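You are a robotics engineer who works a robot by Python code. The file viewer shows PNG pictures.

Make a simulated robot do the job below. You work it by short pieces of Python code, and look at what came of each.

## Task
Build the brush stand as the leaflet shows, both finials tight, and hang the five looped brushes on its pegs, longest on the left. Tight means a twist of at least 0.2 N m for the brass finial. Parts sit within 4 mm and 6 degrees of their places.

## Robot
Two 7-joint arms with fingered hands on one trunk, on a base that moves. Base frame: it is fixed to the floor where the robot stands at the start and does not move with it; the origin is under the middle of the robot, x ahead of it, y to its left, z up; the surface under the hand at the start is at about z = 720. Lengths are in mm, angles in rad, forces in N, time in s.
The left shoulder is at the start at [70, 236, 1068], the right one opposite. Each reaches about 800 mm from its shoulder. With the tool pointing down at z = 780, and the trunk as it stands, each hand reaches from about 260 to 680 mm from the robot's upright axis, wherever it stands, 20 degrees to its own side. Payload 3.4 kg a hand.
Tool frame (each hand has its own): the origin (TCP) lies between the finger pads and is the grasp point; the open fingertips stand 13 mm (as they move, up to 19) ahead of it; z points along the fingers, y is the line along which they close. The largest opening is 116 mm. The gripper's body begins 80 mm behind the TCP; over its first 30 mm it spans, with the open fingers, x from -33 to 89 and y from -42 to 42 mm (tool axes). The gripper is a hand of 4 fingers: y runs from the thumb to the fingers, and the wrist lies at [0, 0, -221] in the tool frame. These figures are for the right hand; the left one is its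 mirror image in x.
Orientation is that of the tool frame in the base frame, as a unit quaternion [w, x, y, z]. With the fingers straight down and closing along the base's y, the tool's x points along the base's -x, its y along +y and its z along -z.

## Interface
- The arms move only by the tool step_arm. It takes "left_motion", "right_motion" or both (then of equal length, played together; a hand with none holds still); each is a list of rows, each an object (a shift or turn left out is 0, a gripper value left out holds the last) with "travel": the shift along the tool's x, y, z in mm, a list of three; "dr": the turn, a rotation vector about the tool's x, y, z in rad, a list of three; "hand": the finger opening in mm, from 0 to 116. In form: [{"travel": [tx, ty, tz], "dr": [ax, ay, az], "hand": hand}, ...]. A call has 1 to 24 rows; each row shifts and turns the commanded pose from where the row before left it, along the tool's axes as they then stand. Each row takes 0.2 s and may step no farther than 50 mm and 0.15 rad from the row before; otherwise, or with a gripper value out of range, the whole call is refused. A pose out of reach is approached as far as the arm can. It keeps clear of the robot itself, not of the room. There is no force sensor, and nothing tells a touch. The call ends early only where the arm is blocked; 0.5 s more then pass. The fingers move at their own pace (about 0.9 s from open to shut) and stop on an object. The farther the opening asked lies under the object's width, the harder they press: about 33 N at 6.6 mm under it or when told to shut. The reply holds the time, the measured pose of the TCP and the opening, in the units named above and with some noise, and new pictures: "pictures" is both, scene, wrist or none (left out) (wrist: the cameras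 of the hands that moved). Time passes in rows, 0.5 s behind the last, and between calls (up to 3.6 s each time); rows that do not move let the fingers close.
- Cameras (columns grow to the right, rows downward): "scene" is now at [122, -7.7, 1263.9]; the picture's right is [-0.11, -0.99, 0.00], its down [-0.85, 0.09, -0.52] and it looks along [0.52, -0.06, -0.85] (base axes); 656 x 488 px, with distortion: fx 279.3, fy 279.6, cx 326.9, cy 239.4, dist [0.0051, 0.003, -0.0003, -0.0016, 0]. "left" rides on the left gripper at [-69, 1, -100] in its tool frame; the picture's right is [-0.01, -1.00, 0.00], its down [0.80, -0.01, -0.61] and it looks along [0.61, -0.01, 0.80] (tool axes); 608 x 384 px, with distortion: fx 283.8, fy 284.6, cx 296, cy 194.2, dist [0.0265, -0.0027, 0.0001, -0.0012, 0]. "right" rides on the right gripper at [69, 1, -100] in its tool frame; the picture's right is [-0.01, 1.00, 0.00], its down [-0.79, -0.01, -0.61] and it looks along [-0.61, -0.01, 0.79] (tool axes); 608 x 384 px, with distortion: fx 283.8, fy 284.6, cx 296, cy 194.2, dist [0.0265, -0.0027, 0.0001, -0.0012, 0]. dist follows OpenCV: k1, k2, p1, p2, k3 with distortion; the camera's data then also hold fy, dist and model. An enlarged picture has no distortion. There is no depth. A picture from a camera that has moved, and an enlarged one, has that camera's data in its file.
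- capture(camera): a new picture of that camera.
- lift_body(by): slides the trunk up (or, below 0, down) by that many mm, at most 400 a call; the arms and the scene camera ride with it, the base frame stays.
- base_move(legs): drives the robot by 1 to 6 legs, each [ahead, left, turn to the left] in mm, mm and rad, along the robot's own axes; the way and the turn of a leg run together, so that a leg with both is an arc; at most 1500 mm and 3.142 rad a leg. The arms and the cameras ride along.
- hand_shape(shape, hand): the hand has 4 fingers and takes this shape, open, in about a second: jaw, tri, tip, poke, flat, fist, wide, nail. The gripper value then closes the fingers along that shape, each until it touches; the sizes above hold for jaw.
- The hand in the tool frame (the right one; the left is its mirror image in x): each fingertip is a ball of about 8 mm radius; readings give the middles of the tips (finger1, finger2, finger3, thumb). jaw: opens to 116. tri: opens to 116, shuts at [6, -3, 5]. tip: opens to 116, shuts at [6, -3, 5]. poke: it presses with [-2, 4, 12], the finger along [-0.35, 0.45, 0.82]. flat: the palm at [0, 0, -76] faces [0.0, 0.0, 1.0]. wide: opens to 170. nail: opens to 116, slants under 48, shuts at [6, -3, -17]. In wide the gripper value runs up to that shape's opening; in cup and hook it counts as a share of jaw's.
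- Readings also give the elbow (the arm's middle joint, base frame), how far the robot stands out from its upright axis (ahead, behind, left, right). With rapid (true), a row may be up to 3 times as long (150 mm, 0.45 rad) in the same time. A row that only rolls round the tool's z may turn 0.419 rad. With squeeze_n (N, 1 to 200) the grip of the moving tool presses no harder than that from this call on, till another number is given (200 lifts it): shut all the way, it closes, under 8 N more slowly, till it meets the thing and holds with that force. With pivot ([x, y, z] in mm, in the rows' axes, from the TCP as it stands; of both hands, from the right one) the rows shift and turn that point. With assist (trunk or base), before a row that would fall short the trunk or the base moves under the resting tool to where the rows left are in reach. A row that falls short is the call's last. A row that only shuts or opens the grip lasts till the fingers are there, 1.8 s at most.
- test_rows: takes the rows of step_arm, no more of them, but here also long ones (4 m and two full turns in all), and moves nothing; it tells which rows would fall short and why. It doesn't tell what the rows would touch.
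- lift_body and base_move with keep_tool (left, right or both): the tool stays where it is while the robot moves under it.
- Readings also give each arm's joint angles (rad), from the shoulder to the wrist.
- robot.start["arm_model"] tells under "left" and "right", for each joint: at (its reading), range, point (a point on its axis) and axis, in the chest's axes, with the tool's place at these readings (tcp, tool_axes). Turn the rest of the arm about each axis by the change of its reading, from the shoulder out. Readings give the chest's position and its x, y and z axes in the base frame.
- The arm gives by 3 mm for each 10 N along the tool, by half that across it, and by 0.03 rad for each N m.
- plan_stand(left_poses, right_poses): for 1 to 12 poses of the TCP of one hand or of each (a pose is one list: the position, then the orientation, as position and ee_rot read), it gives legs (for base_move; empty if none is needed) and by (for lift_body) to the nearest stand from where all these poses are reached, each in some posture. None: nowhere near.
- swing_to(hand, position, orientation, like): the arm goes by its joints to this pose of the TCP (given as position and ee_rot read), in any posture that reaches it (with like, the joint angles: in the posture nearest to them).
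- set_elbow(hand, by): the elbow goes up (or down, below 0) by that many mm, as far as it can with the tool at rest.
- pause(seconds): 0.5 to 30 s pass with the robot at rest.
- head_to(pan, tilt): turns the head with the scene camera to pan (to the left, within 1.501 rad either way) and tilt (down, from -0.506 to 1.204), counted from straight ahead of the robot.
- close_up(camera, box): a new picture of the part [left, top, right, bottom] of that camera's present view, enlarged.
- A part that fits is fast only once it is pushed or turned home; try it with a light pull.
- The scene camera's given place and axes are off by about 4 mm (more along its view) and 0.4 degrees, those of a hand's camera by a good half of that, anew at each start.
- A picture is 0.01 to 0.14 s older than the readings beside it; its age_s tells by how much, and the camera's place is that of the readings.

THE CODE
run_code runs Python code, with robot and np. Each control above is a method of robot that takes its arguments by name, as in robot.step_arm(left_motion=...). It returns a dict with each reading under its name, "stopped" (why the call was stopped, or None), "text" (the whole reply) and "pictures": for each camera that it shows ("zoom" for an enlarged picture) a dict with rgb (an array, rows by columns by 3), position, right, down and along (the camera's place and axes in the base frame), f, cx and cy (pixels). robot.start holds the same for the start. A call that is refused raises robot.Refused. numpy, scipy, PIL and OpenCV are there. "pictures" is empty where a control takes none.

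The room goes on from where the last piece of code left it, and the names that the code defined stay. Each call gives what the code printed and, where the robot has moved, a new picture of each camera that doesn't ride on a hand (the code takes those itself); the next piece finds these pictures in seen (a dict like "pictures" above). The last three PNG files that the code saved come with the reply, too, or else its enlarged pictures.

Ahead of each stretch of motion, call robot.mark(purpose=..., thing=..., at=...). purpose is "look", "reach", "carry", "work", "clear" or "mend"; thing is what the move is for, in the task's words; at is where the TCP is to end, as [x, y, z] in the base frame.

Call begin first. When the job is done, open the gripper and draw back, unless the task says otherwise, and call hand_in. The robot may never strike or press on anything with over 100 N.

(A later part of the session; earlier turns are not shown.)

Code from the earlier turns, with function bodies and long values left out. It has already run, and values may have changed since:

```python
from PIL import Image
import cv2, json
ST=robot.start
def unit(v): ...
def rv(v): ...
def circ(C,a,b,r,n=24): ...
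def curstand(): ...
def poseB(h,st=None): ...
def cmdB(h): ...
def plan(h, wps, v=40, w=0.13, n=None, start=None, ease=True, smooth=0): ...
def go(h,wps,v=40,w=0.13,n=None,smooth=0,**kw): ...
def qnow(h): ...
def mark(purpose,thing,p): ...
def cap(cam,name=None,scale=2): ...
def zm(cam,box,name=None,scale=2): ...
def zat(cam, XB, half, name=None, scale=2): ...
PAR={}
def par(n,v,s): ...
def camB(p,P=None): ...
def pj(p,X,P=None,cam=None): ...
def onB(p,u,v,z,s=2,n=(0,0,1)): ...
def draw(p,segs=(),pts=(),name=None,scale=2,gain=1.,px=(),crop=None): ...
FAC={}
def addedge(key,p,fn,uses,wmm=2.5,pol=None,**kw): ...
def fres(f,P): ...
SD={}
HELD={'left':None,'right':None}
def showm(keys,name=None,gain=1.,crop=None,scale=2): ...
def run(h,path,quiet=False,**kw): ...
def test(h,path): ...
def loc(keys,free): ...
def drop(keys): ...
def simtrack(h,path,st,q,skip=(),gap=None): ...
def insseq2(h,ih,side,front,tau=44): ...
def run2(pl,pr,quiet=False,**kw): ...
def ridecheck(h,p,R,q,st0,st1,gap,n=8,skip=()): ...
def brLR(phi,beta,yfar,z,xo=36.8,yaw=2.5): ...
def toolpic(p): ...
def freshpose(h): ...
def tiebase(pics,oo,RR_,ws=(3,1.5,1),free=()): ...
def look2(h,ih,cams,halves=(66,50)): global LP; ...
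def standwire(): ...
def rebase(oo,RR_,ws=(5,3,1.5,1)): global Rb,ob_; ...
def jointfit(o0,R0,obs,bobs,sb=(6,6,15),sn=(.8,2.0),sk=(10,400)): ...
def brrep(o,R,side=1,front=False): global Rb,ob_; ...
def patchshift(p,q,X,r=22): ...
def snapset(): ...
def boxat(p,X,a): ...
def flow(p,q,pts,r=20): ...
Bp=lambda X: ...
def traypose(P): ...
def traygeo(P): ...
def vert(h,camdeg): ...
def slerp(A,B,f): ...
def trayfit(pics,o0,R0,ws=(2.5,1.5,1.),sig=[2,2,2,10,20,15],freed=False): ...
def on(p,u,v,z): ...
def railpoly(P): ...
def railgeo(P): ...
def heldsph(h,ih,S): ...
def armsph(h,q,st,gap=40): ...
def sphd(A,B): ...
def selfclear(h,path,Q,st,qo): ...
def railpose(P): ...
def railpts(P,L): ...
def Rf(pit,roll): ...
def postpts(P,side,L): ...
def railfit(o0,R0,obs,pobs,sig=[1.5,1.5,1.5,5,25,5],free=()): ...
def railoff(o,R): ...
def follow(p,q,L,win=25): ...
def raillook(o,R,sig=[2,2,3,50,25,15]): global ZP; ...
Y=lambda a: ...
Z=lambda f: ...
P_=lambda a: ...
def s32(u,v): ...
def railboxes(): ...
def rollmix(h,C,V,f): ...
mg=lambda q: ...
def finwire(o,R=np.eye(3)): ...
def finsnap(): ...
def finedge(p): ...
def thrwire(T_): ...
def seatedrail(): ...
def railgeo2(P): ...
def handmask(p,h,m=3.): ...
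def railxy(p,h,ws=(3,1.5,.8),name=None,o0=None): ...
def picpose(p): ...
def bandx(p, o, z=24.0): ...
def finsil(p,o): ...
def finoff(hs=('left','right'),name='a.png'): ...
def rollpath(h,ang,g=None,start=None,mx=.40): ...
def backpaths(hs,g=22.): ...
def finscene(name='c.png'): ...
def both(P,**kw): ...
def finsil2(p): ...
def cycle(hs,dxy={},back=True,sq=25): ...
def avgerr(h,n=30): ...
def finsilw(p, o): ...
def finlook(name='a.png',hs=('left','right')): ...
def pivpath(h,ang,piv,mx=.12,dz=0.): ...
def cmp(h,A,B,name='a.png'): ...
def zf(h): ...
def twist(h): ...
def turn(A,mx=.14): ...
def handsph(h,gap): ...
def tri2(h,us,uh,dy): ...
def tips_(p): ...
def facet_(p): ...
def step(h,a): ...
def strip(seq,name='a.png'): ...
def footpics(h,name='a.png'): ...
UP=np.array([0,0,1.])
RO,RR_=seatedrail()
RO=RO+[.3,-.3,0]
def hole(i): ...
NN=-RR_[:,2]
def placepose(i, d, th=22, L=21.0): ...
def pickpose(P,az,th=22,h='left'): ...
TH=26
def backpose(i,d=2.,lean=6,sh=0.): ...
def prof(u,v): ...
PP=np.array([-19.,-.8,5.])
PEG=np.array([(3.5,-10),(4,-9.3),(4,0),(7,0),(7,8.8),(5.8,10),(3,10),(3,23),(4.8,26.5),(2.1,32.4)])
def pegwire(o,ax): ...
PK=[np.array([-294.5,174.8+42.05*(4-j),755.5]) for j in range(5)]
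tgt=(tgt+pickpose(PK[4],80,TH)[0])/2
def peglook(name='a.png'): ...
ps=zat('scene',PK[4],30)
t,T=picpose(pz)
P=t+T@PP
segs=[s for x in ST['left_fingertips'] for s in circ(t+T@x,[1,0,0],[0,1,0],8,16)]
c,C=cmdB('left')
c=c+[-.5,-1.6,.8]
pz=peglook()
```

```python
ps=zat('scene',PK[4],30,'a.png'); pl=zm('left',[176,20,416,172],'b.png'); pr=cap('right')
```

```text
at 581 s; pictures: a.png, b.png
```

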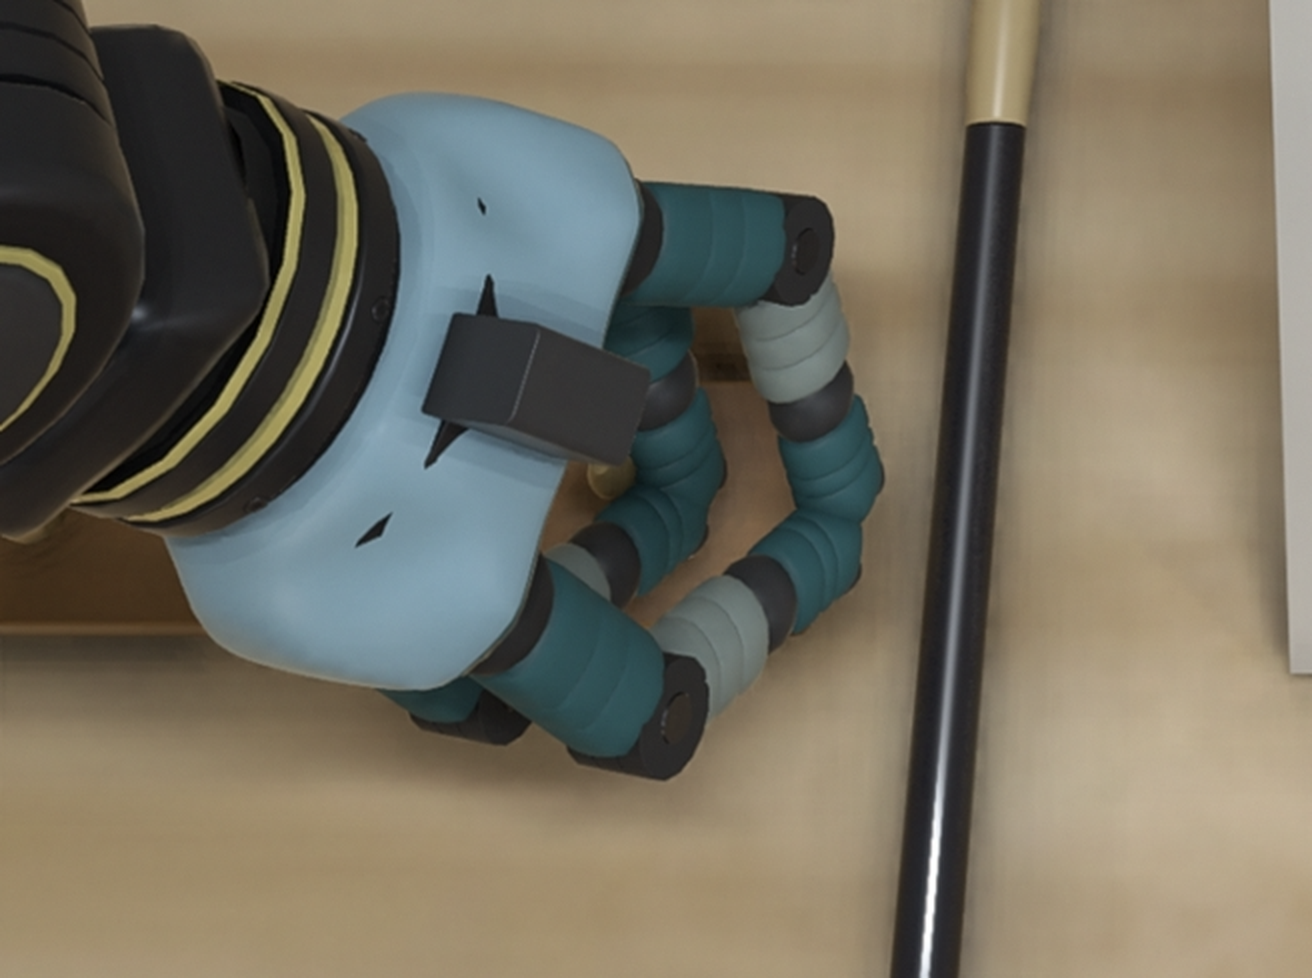

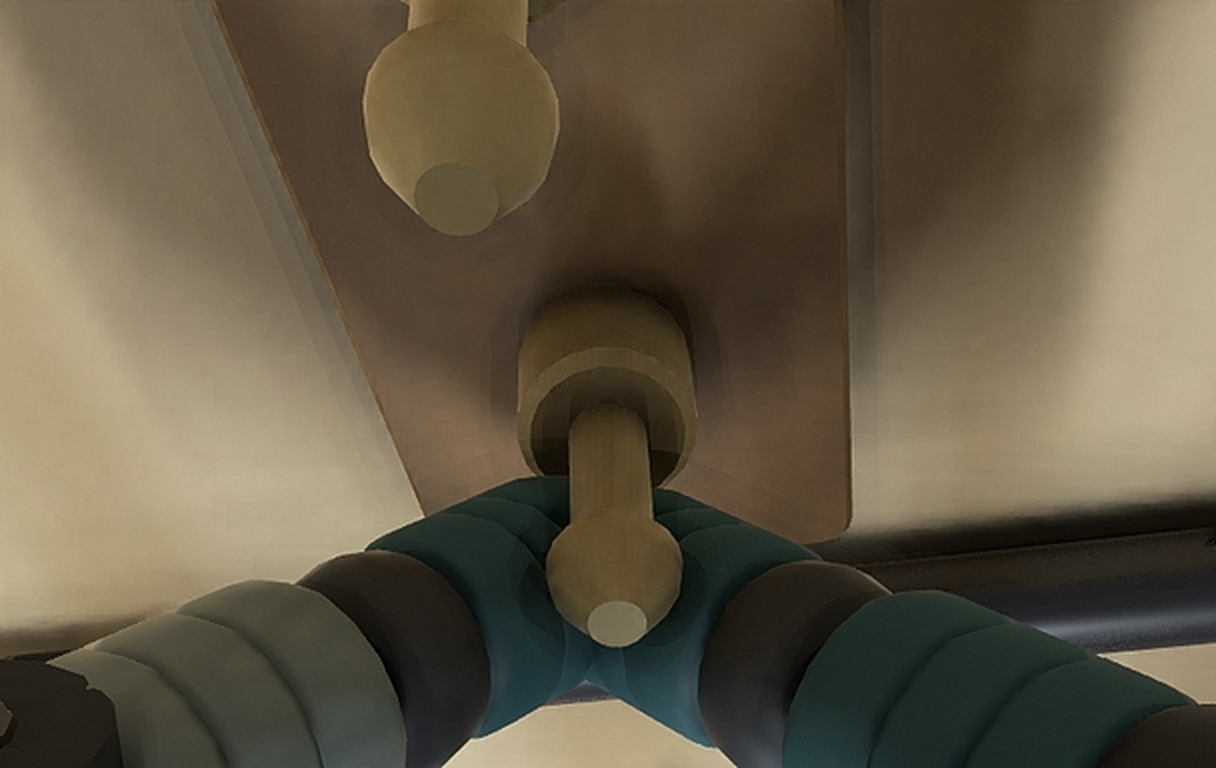

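```python
mark('mend','first peg',cmdB('left')[0]); c,C=cmdB('left'); run('left',[[c,C,24.]])
def peglook(name='a.png',L=9.):
    p=zm('left',[206,75,386,189]); t,T=picpose(p); P=t+T@PP; draw(p,pegwire(P-UP*L,UP),scale=2,gain=1.2,name=name); return p
pz=peglook(L=17.2); ps=zat('scene',PK[4],30,'b.png')
```

```text
left t 582.6 at [-297.3  160.3  768.8] err [0.7 2.4 0.8] rot err mrad [-3.2  0.1 -2.6] gap 24.7 q [0.7, 0.92, -1.94, 1.7, 1.1, -0.36, -2.41] elb [-340.  437. 1208.] chest z 1353.7
at 583 s; pictures: scene, a.png, b.png
```

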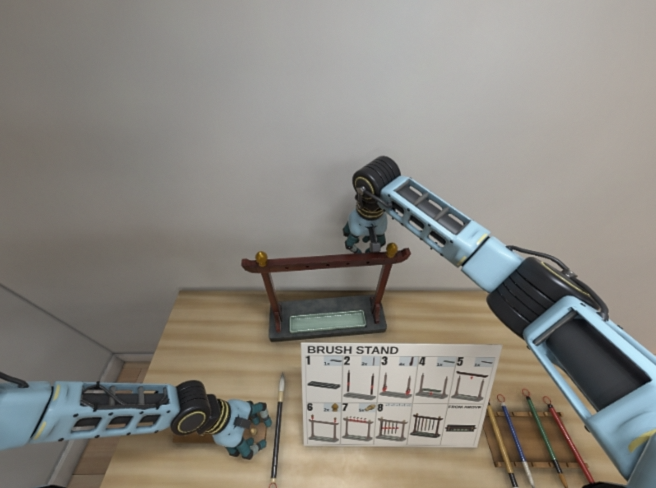

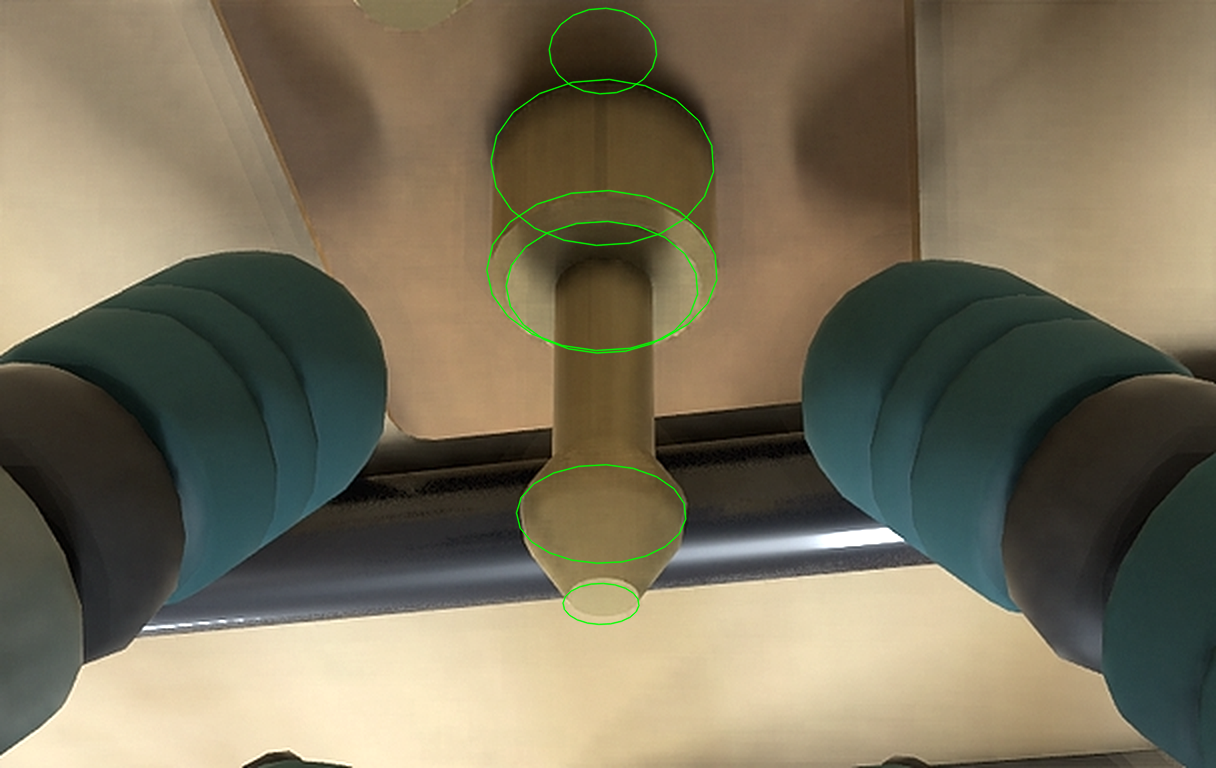

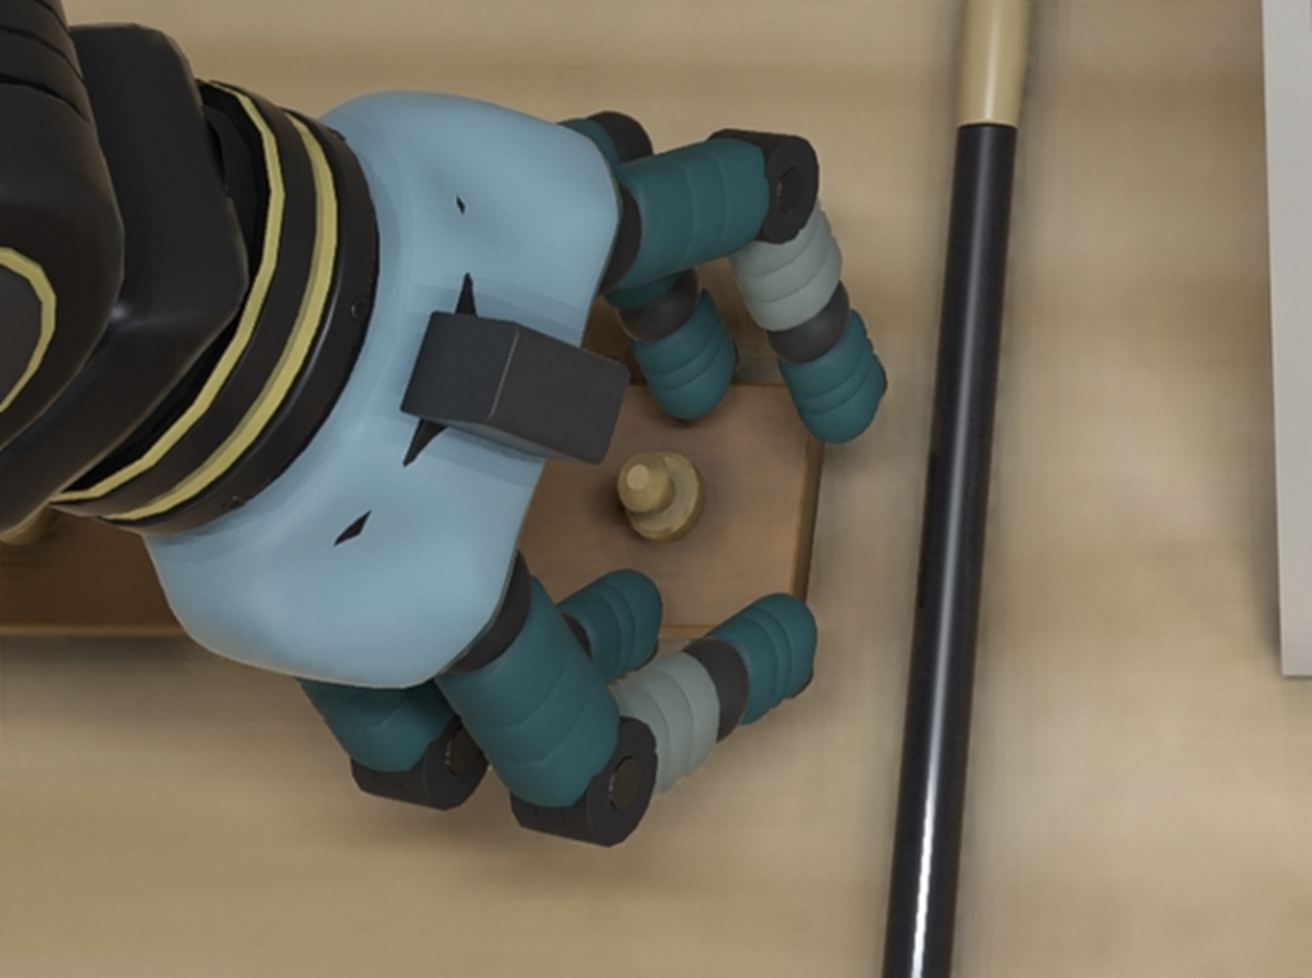

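```python
c,C=cmdB('left'); c=c+[.3,0,-8.3]; go('left',[(c,C,20.)],n=2); pz=peglook(L=9)
```

```text
left t 583.6 at [-295.9  159.8  760.6] err [1.8 1.9 0.9] rot err mrad [-2.9  0.3 -1.1] gap 17.6 q [0.7, 0.9, -1.95, 1.66, 1.13, -0.35, -2.43] elb [-338.  429. 1201.] chest z 1354.6
at 584 s; pictures: scene, a.png
```

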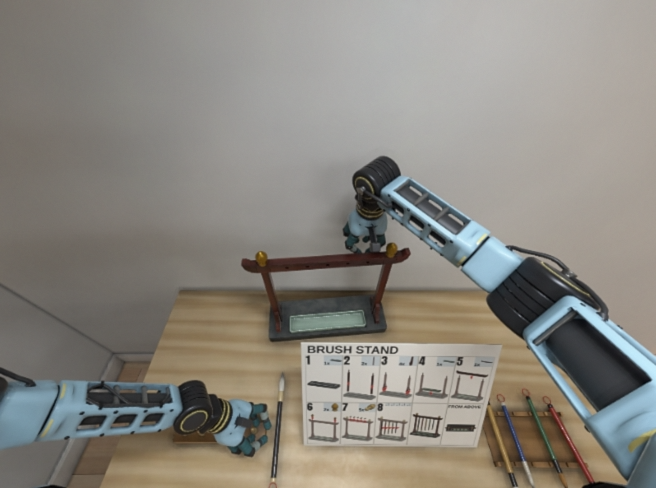

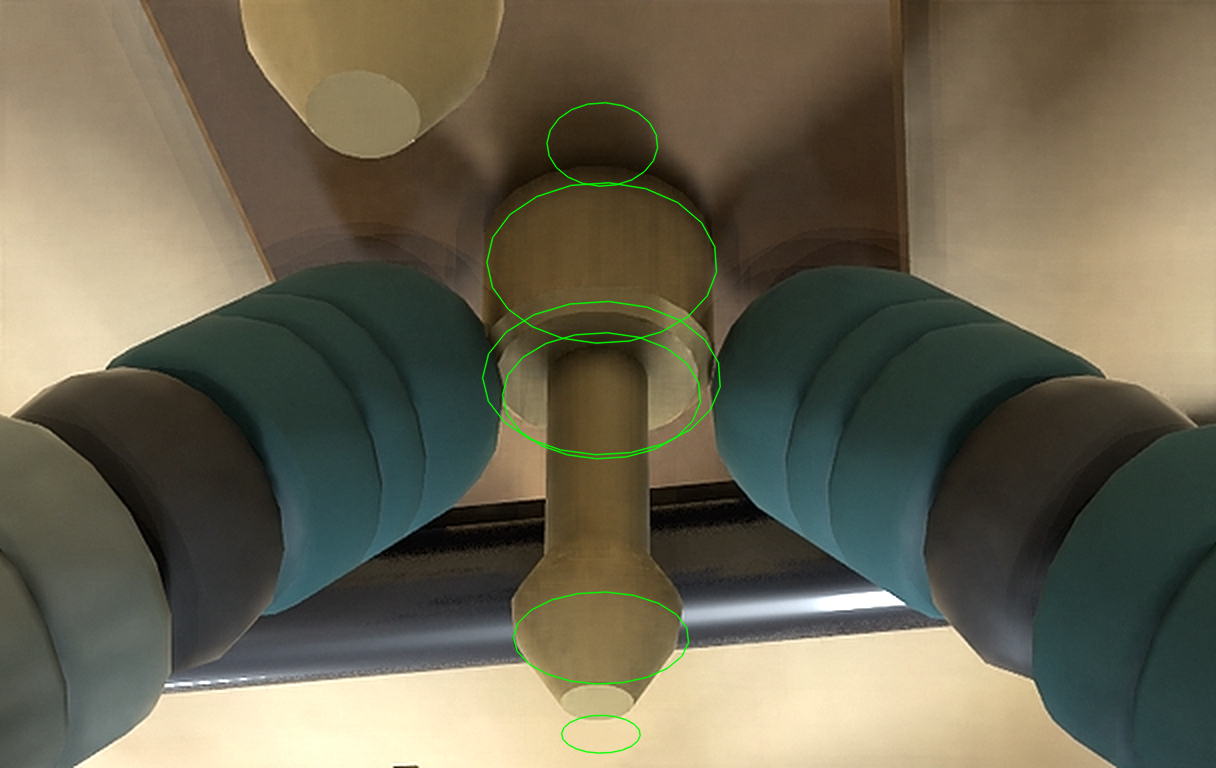

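```python
print(ST['left_fingertips']); mark('reach','first peg',cmdB('left')[0]); c,C=cmdB('left'); run('left',[[c,C,0.],[c,C,0.]],squeeze_n=6); print(ST['left_fingertips']); pz=peglook(L=10.5)
```

```text
[[-19.5, 14.6, 3.4], [19.2, 13.2, 3.8], [19.1, -13.3, 3.3], [-17.6, -16.7, 4.9]]
left t 584.8 at [-295.6  159.7  760.8] err [2.1 1.8 1.1] rot err mrad [-1.3  1.5 -1.5] gap 7.6 q [0.7, 0.9, -1.95, 1.66, 1.13, -0.35, -2.43] elb [-338.  429. 1201.] chest z 1354.5
[[-18.8, 12.1, 4.4], [18.6, 5.7, 3.7], [19.0, -7.1, 3.7], [-17.7, -13.4, 4.0]]
at 585 s; pictures: scene, a.png
```

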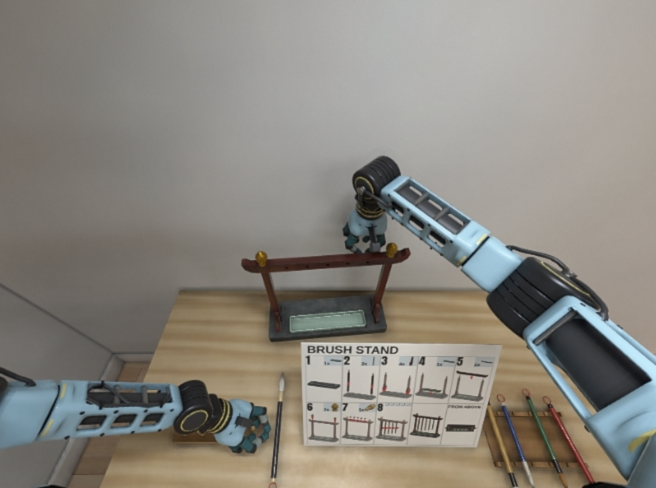

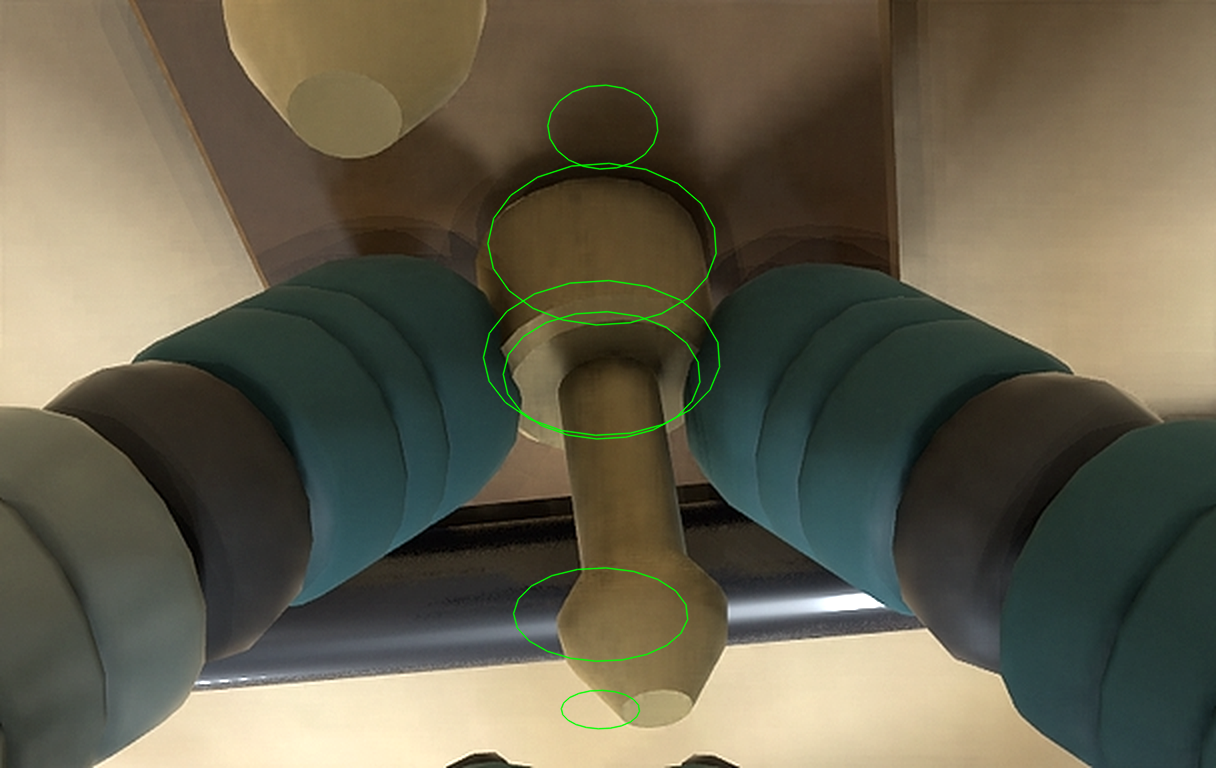

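```python
mark('carry','first peg',placepose(4,0,TH,10.5)[0]); c,C=cmdB('left'); run('left',[[c+[0,0,z],C,0.] for z in (5,13,23,34,42)]); print(ST['left_fingertips']); pz=peglook(L=10.5)
t,T=poseB('left'); ps=zat('scene',t+T@PP,30,'b.png')
```

```text
left t 586.3 at [-295.9  159.9  800.9] err [ 1.8  2.  -0.8] rot err mrad [-1.7 -1.2 -0.8] gap 4.7 q [0.74, 1.01, -1.92, 1.84, 1.03, -0.44, -2.34] elb [-347.  450. 1222.] chest z 1354.4
[[-19.0, 8.0, 3.1], [18.6, 5.7, 3.7], [20.0, -7.0, 4.7], [-18.2, -10.1, 4.2]]
at 586 s; pictures: scene, a.png, b.png
```

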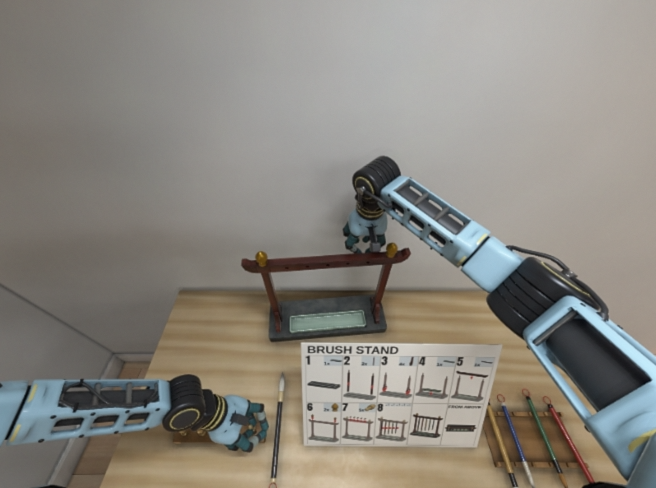

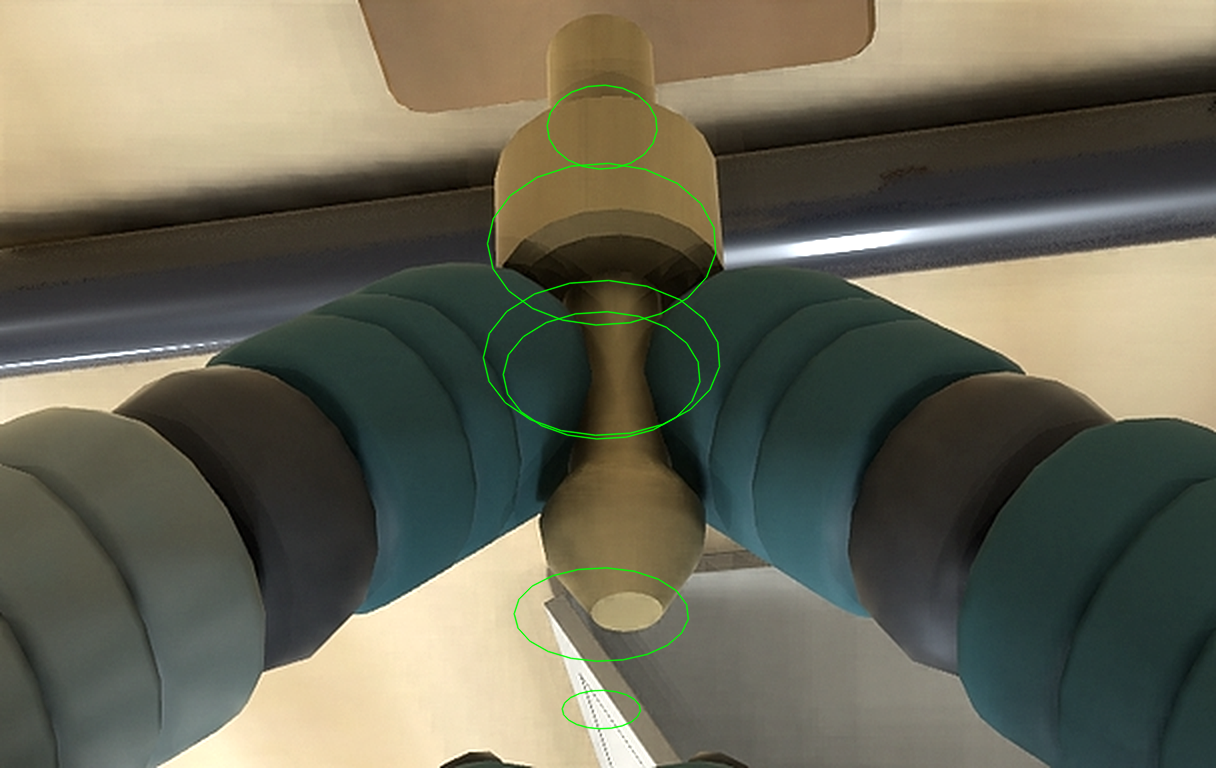

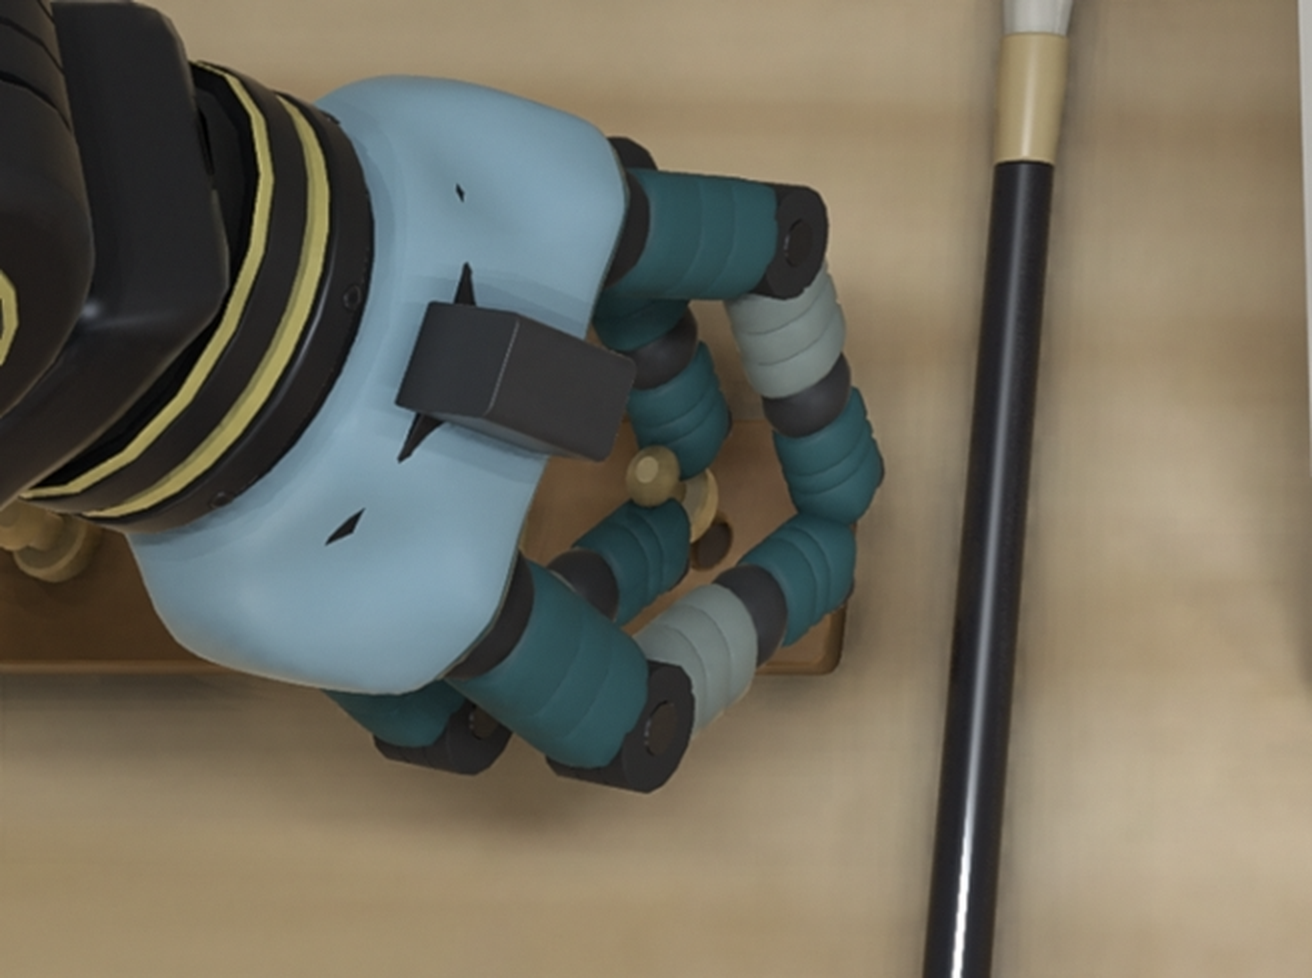

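```python
PD=dict(rt=3.55,lt=10.,rc=6.95,z0=.5,zc=8.8,ri=5.8,zi=10.,rf=2.2,zf=32.1,rh=4.8,zh=26.3)
def pegcurves(o,ax,cam,parts):
    # o: seat point, ax: toward the head; the visible rims and outlines as seen from cam
    w=cam-o; u=unit(w-ax*(w@ax)); v=np.cross(ax,u); S=[]
    def arc(r,z,a,n): t=np.radians(np.linspace(-a,a,n+1)); X=o+ax*z+r*(np.outer(np.cos(t),u)+np.outer(np.sin(t),v)); return list(zip(X[:-1],X[1:]))
    def side(r,z0,z1):
        k=r/np.linalg.norm(w-ax*(w@ax)); return [(o+ax*z0+r*(k*u+s*np.sqrt(1-k*k)*v),o+ax*z1+r*(k*u+s*np.sqrt(1-k*k)*v)) for s in (-1,1)]
    if 'tenon' in parts: S+=side(PD['rt'],-9,-4.5)+arc(PD['rt']-.1,-PD['lt'],60,4)
    if 'collar' in parts: S+=side(PD['rc'],1,7)+arc(PD['rc'],PD['z0'],70,7)
    if 'front' in parts: S+=arc(PD['rc'],PD['zc'],40,4)+arc(PD['ri'],PD['zi'],40,4)
    if 'flat' in parts: S+=arc(PD['rf'],PD['zf'],180,10)
    if 'head' in parts: S+=side(PD['rh'],PD['zh']-.6,PD['zh']+.6)
    return S
def inhand(v):
    a=np.radians(TH+v[3]); ax=rv([np.radians(v[4]),0,0])@np.array([np.sin(a),0,-np.cos(a)]); return PP+v[:3]-ax*17.,ax
def pegfit(p,v0=np.zeros(5),parts=('tenon','collar','front','flat','head'),ws=(1.5,.8,.4),name='a.png',sd=(2,2,2,6,6)):
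    t,T=picpose(p); cam=camB(p)[0]; par('pg',v0,sd)
    def fn(P): o,ax=inhand(P['pg']); return pegcurves(t+T@o,T@ax,cam,parts)
    for w in ws: n=addedge('pg',p,fn,['pg'],w,thr=3,step=4); loc(['pg'],['pg'])
    im=showm(['pg'],name,1.2); r=np.abs(fres(FAC['pg'],PAR)*FAC['pg']['sig']); drop(['pg']); print('  peg in hand',PAR['pg'].round(2),'sd',SD['pg'].round(2),'n',n,'res',np.median(r).round(2)); return PAR['pg'].copy(),im
pz=zm('left',[221,62,371,177]); V,_=pegfit(pz,np.array([0,-.5,0,0,2.]),ws=(2,1.2,.7,.4))
```

```text
  peg in hand [ 1.2 -0.9  1.4  2.5 -2.9] sd [0.2 0.  0.5 0.4 0.2] n 38 res 0.4
at 586 s; pictures: a.png
```

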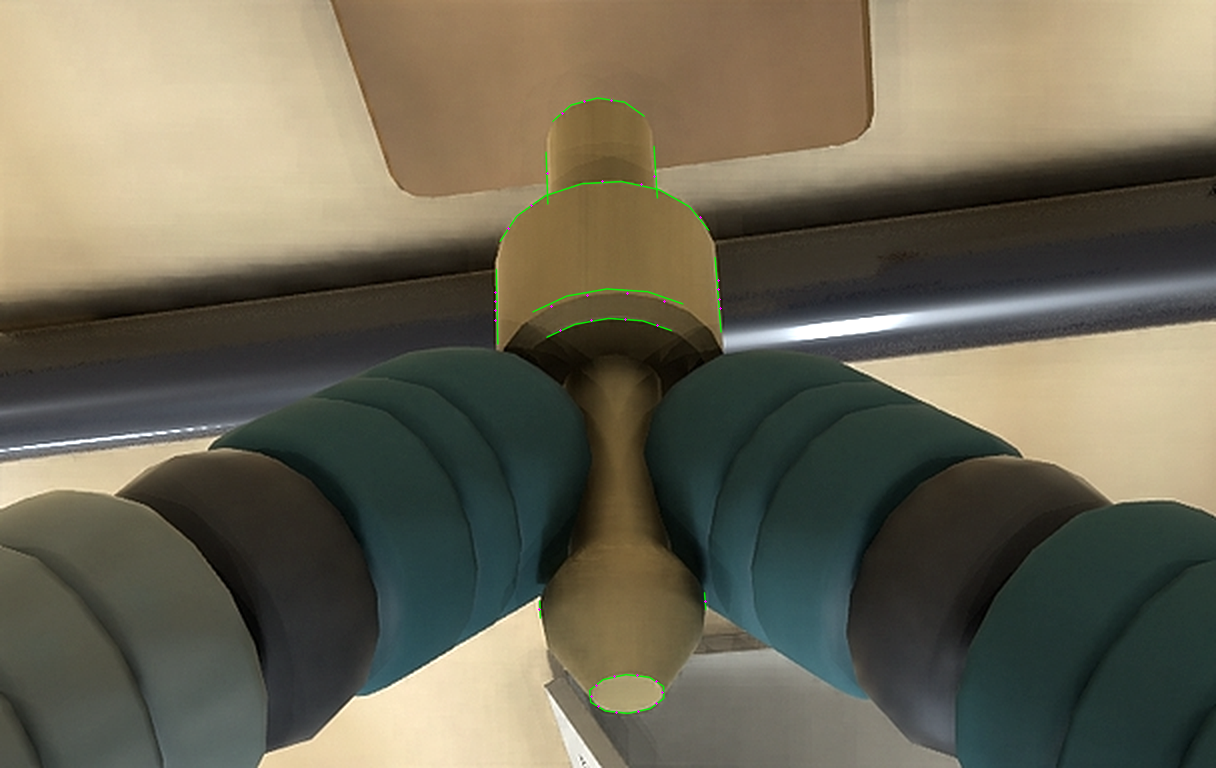

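```python
pr=zat('right',hole(4)+[10,0,0],45); d,im=railxy(pr,'right',o0=RO); Image.fromarray(im).save('b.png')
draw(pr,circ(hole(4)+d,RR_[:,0],UP,4.2,16),name='a.png',gain=1.6)
t,T=picpose(pr); print(d,'fingertip centre behind back face',(t+T@[19-1,-1,5]-hole(4)-d)@NN-19.8, (poseB('right')[0]+poseB('right')[1]@[19,0,5]-hole(4))@NN-19.8)
```

```text
right n 57 res 0.4 k [ 1.4  0.1  0.1  0.3  0.2 -8.8] [0.3 3.  0.4]
[1.4 0.1 0.1] fingertip centre behind back face 11.71238526008652 12.794558021764399
at 586 s; pictures: b.png, a.png
```

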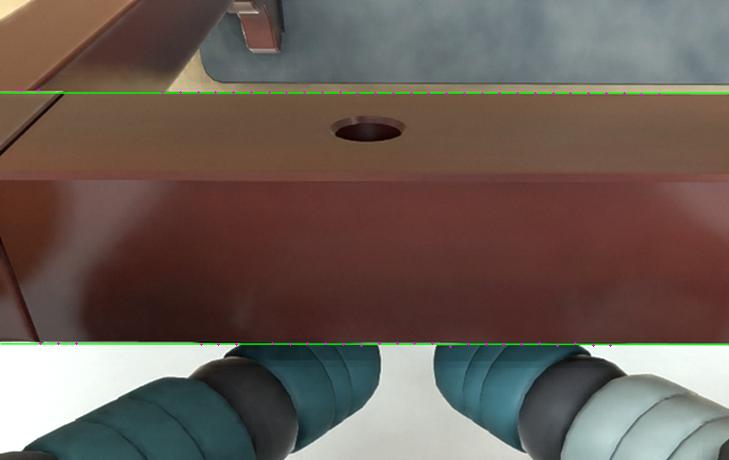

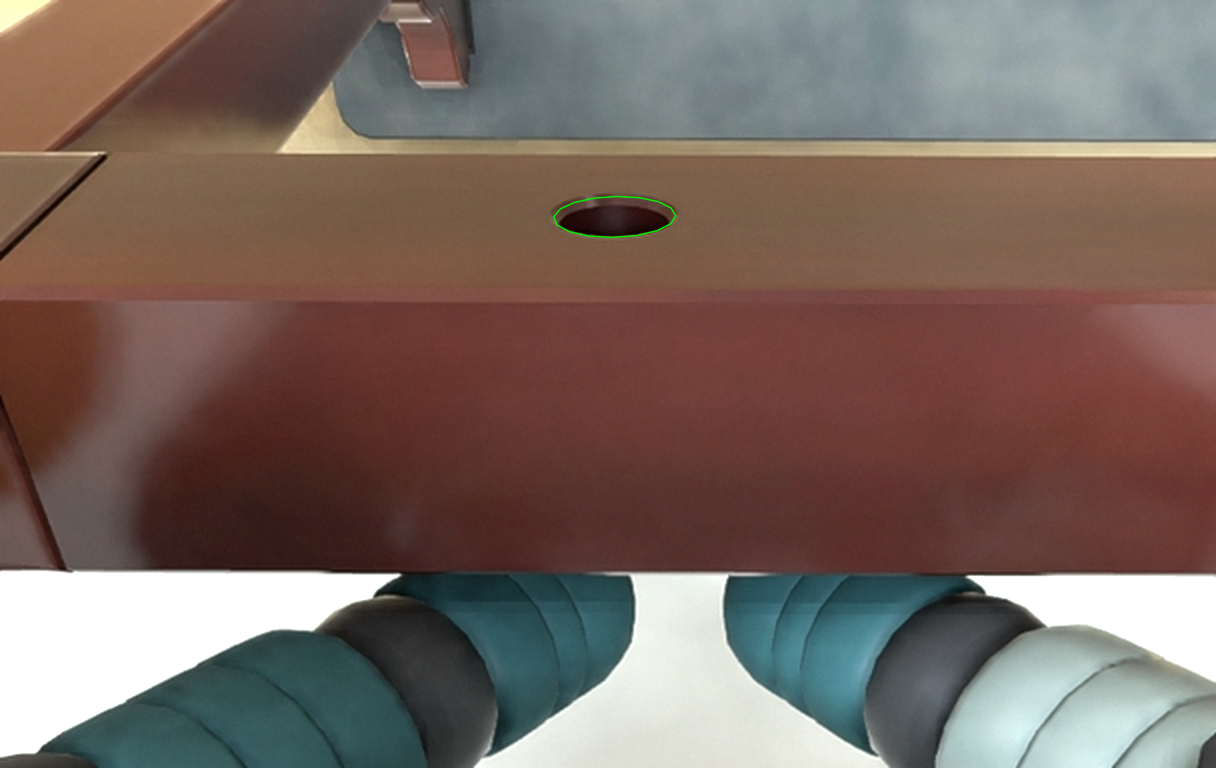

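```python
RO=RO+[.8,0,0]
def insertpose(i,d,V):
    # left tool pose with the peg square to the rail, its seat d mm short of the hole
    o,ax=inhand(V); R=placepose(i,0,TH)[1]; a=R@ax; w=np.cross(a,-NN); R=rv(unit(w)*np.arcsin(np.linalg.norm(w)))@R
    return hole(i)-NN*d-R@o,R
def pegsph(V): o,ax=inhand(V); return np.array([np.r_[o+ax*z,r] for z,r in ((-7,4),(5,7.5),(27,5))])
def carrypath(i,V,d=17.,start=None):
    p,R=start or cmdB('left'); p2,R2=insertpose(i,d,V); pe=p2-NN*30+[0,8,5]; y=max(p2[1]+25,135)
    return plan('left',[(np.r_[(p[0]+pe[0]-20)/2-20,(p[1]+y)/2,960],slerp(R,R2,.45),0.),(np.r_[pe[0]-30,y,1045],slerp(R,R2,.88),0.),(pe,R2,0.),(p2,R2,0.)],v=40,smooth=2,start=(p,R))
HELD['left']=pegsph(V); path=carrypath(4,V); st=curstand()
ok,mj,w,Q=simtrack('left',path,st,qnow('left'),gap=6); print(len(path),ok,mj,w,selfclear('left',path,Q,st,qnow('right'))); print(np.array([r_[0] for r_ in path]).round().tolist())
test('left',path)
```

```text
21 True 0.1 {'leaf': (28, 'hand', 19), 'rail1': (4, 'held', 20), 'rail2': (3, 'held', 20), 'rail3': (30, 'held', 16), 'rail4': (32, 'held', 14)} {'trunk': 114, 'own': 170, 'other': 39, 'hand-other': 28}
[[-289.0, 157.0, 818.0], [-279.0, 155.0, 837.0], [-267.0, 154.0, 860.0], [-255.0, 152.0, 883.0], [-242.0, 150.0, 907.0], [-230.0, 149.0, 930.0], [-216.0, 147.0, 950.0], [-201.0, 145.0, 968.0], [-184.0, 143.0, 982.0], [-167.0, 142.0, 996.0], [-149.0, 140.0, 1009.0], [-132.0, 138.0, 1022.0], [-116.0, 131.0, 1033.0], [-104.0, 115.0, 1039.0], [-95.0, 85.0, 1039.0], [-90.0, 48.0, 1036.0], [-85.0, 9.0, 1032.0], [-79.0, -30.0, 1027.0], [-71.0, -64.0, 1023.0], [-58.0, -89.0, 1019.0], [-41.0, -103.0, 1015.0]]
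every row is in reach
at 586 s; pictures: scene
```

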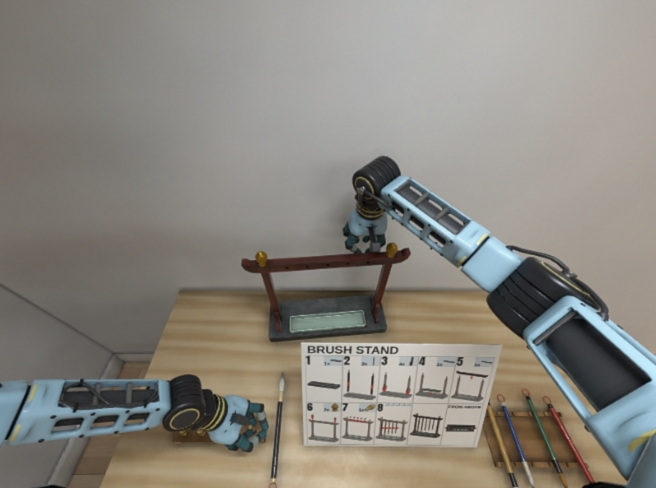

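```python
def carry(i,V,dend=17.): return carrypath(i,V,dend+12)+[list(insertpose(i,dend+k,V))+[0.] for k in (4.,0.)]
path=carry(4,V); run('left',path)
def holeviews(i,name='a.png'):
    pl=zm('left',[221,40,371,155]); pr=zat('right',hole(i)-NN*8,32)
    Image.fromarray(np.vstack([draw(pl,scale=2,gain=1.3),draw(pr,scale=2,gain=1.5)])).save(name); return pl,pr
pl,pr=holeviews(4); print(ST['left_fingertips'])
```

```text
left t 592.2 at [ -38.6 -101.2 1012.3] err [ 2.6  1.4 -3. ] rot err mrad [ 0.9 -1.7 -3.8] gap 0.0 q [1.12, -0.12, -1.93, 1.46, 0.09, -1.6, -2.77] elb [-216.  174. 1224.] chest z 1352.8
[[-19.1, 6.5, 3.6], [19.7, 6.1, 5.4], [19.2, -5.2, 5.2], [-18.6, -9.8, 4.7]]
at 592 s; pictures: scene, a.png
```

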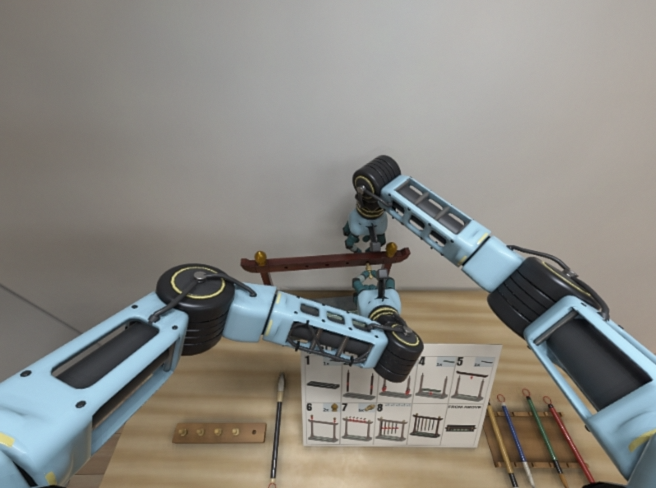

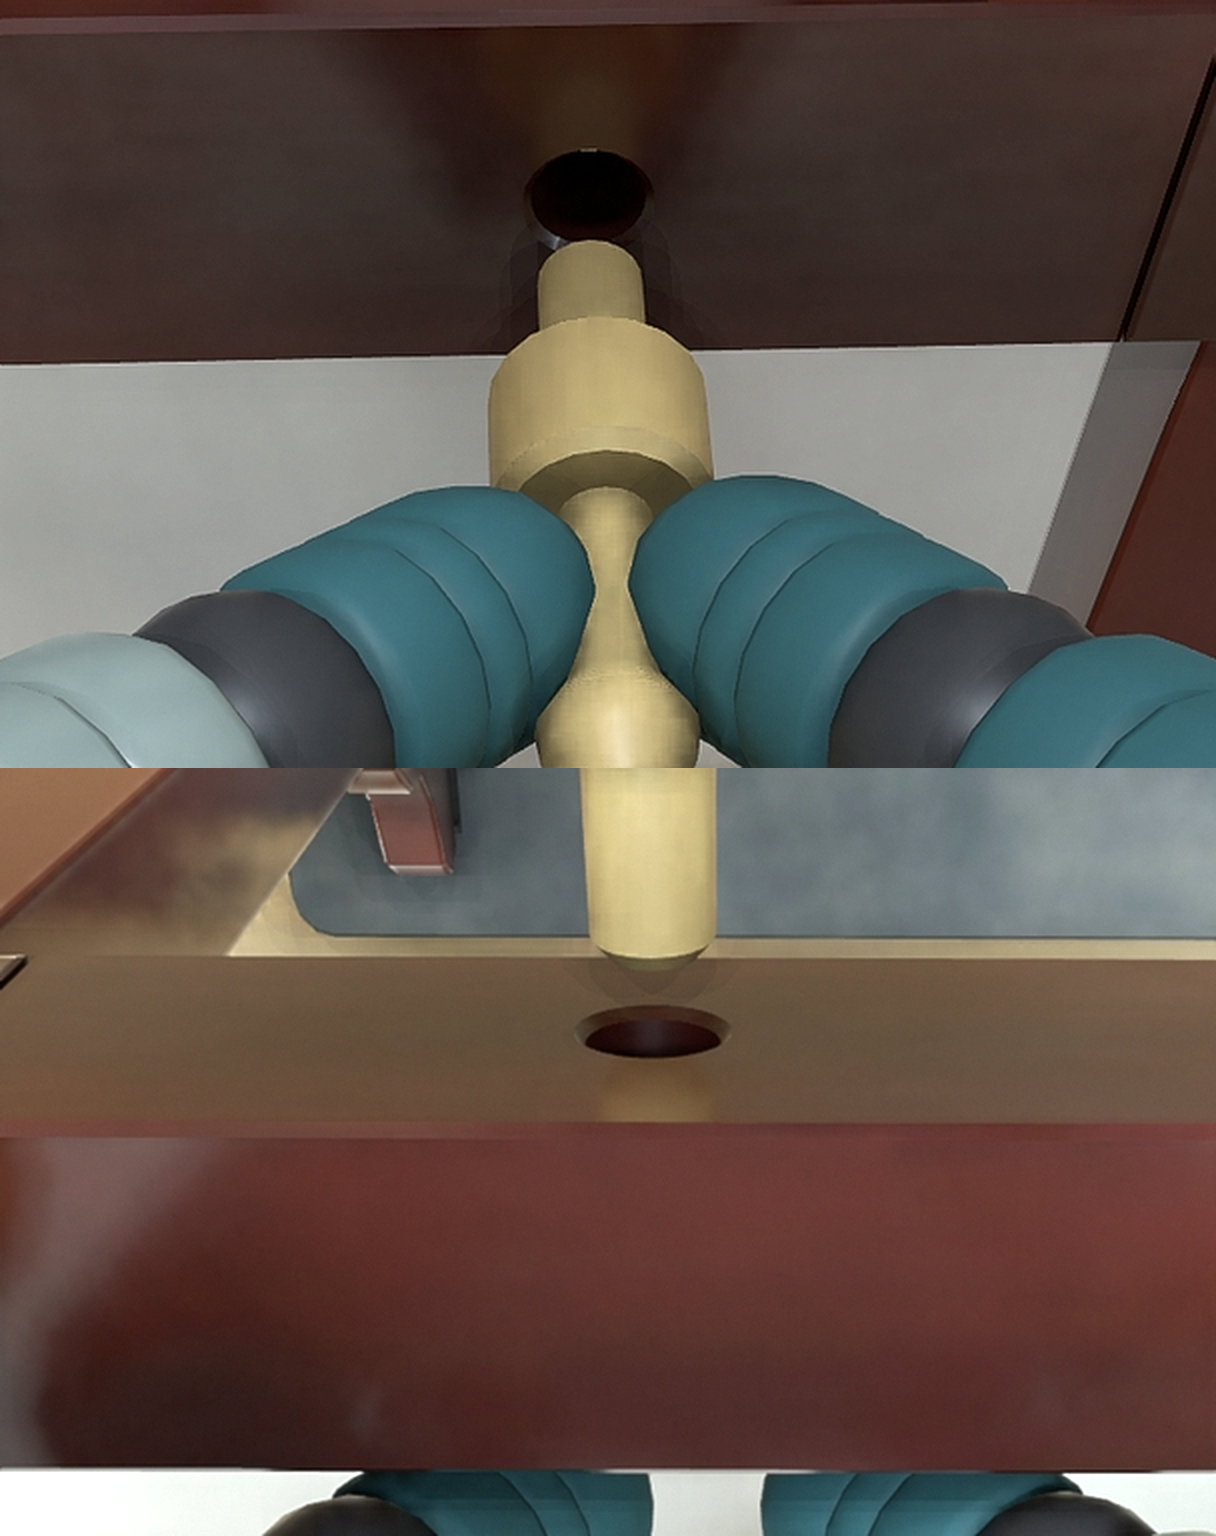

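```python
AA=RR_[:,0]
def relpose(v,M):
    ax=unit(-NN+UP*np.tan(np.radians(v[3]))+AA*np.tan(np.radians(v[4]))); tip=M+AA*v[0]+UP*v[1]-NN*v[2]; return tip+ax*PD['lt'],ax
def holecurves(M,cam):
    w=cam-M; u=unit(w-NN*(w@NN)); v=np.cross(NN,u); S=[]
    for r,dep,a0,a1,n in ((4.4,0,-45,45,4),(3.65,.75,85,275,8)):
        t=np.radians(np.linspace(a0,a1,n+1)); X=M+NN*dep+r*(np.outer(np.cos(t),u)+np.outer(np.sin(t),v)); S+=list(zip(X[:-1],X[1:]))
    return S
def align(i,V,name='a.png',v0=None,h0=None):
    pl=zm('left',[221,52,371,167]); pl=zm('left',[211,52,381,180]); pr=zat('right',hole(i)-NN*10,36); M=hole(i); t,T=picpose(pl); o,ax=inhand(V); o=t+T@o; ax=T@ax; tip=o-ax*PD['lt']-M
    V2,_=pegfit(pl,V,name=None,ws=(1.2,.7,.4),parts=('collar','front','flat','head')); o,ax=inhand(V2); o=t+T@o; ax=T@ax; tipL=o-ax*PD['lt']; cl,cr=camB(pl)[0],camB(pr)[0]
    # the hole in each picture by itself
    Ms={}
    for k,p,cam in (('hl',pl,cl),('hr',pr,cr)):
        par(k,np.zeros(3) if h0 is None else h0[k],[2,2,1.5]); im=p['rgb'].astype(float).sum(2); u=pj(p,M+PAR[k])[0]; r=int(6*p['f']/np.linalg.norm(M-cam))
        if h0 is None:
            sub=cv2.GaussianBlur(im,(0,0),r/6); y0,x0=max(int(u[1])-r,0),max(int(u[0])-r,0); sub=sub[y0:int(u[1])+r,x0:int(u[0])+r]; mk=sub<sub.min()+.25*(np.median(sub)-sub.min()); yy,xx=np.nonzero(mk); X=onB(p,xx.mean()+x0,yy.mean()+y0,M,1,NN); d=unit(M-cam); e=X-M; PAR[k]=e-d*(e@d)
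        def msk(c,X,cam=cam,k=k):
            tp=tipL+(PAR[k]-PAR['hl'] if k=='hr' else 0); d=unit(X-cam); Z=tp+np.outer(np.linspace(0,20,11),ax); w=Z-cam; return bool((np.linalg.norm(w-np.outer(w@d,d),axis=1)<np.where(np.linspace(0,20,11)>9,7.5,3.9)).any())
        for w in (1.2,.7,.4): n=addedge(k,p,lambda P,k=k,cam=cam:holecurves(M+P[k],cam),[k],w,thr=1.5,step=3,mask=msk); loc([k],[k])
    tip=tipL-M-PAR['hl']; v=np.r_[tip@AA,tip@UP,-tip@NN,np.degrees(np.arctan2(ax@UP,-ax@NN)),np.degrees(np.arctan2(ax@AA,-ax@NN))] if v0 is None else np.array(v0,float); par('rel',v,[2,2,2.5,3,3])
    def fl(P): return pegcurves(*relpose(P['rel'],M+P['hl']),cl,(('tenon',) if PAR0[2]>.5 else ())+('collar','front','flat','head'))
    def fr(P): return pegcurves(*relpose(P['rel'],M+P['hr']),cr,(('tenon',) if PAR0[2]>.5 else ())+('collar',))
    PAR0=v.copy()
    for w in (2.5,1.3,.7,.4):
        addedge('pl',pl,fl,['rel','hl'],min(w,.8),thr=3,step=4); addedge('pr',pr,fr,['rel','hr'],w,thr=3,step=4); loc(['pl','pr','hl','hr'],['rel','hl','hr'])
    ims=[]
    for a,b in (('pl','hl'),('pr','hr')): ims.append(showm([a,b],None,1.4,scale=1.6))
    Image.fromarray(np.hstack(ims)).save(name); drop(['pl','pr','hl','hr']); print('  tip right/up/gap, pitch(head up), yaw(head right)',PAR['rel'].round(2),'sd',SD['rel'].round(2),'hl',PAR['hl'].round(1),'hr',PAR['hr'].round(1))
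    return PAR['rel'].copy(),V2
REL,V=align(4,V)
```

```text
peg in hand [ 1.3 -0.7  1.8  7.6 -4.7] sd [0.5 0.1 1.2 1.5 0.5] n 16 res 0.27
  tip right/up/gap, pitch(head up), yaw(head right) [-0.5 -0.1  4.2 -6.3  0.9] sd [0.1 0.4 0.2 1.4 0.3] hl [-1.3  1.8  1.3] hr [-0.5  1.6 -0.9]
at 592 s; pictures: a.png
```

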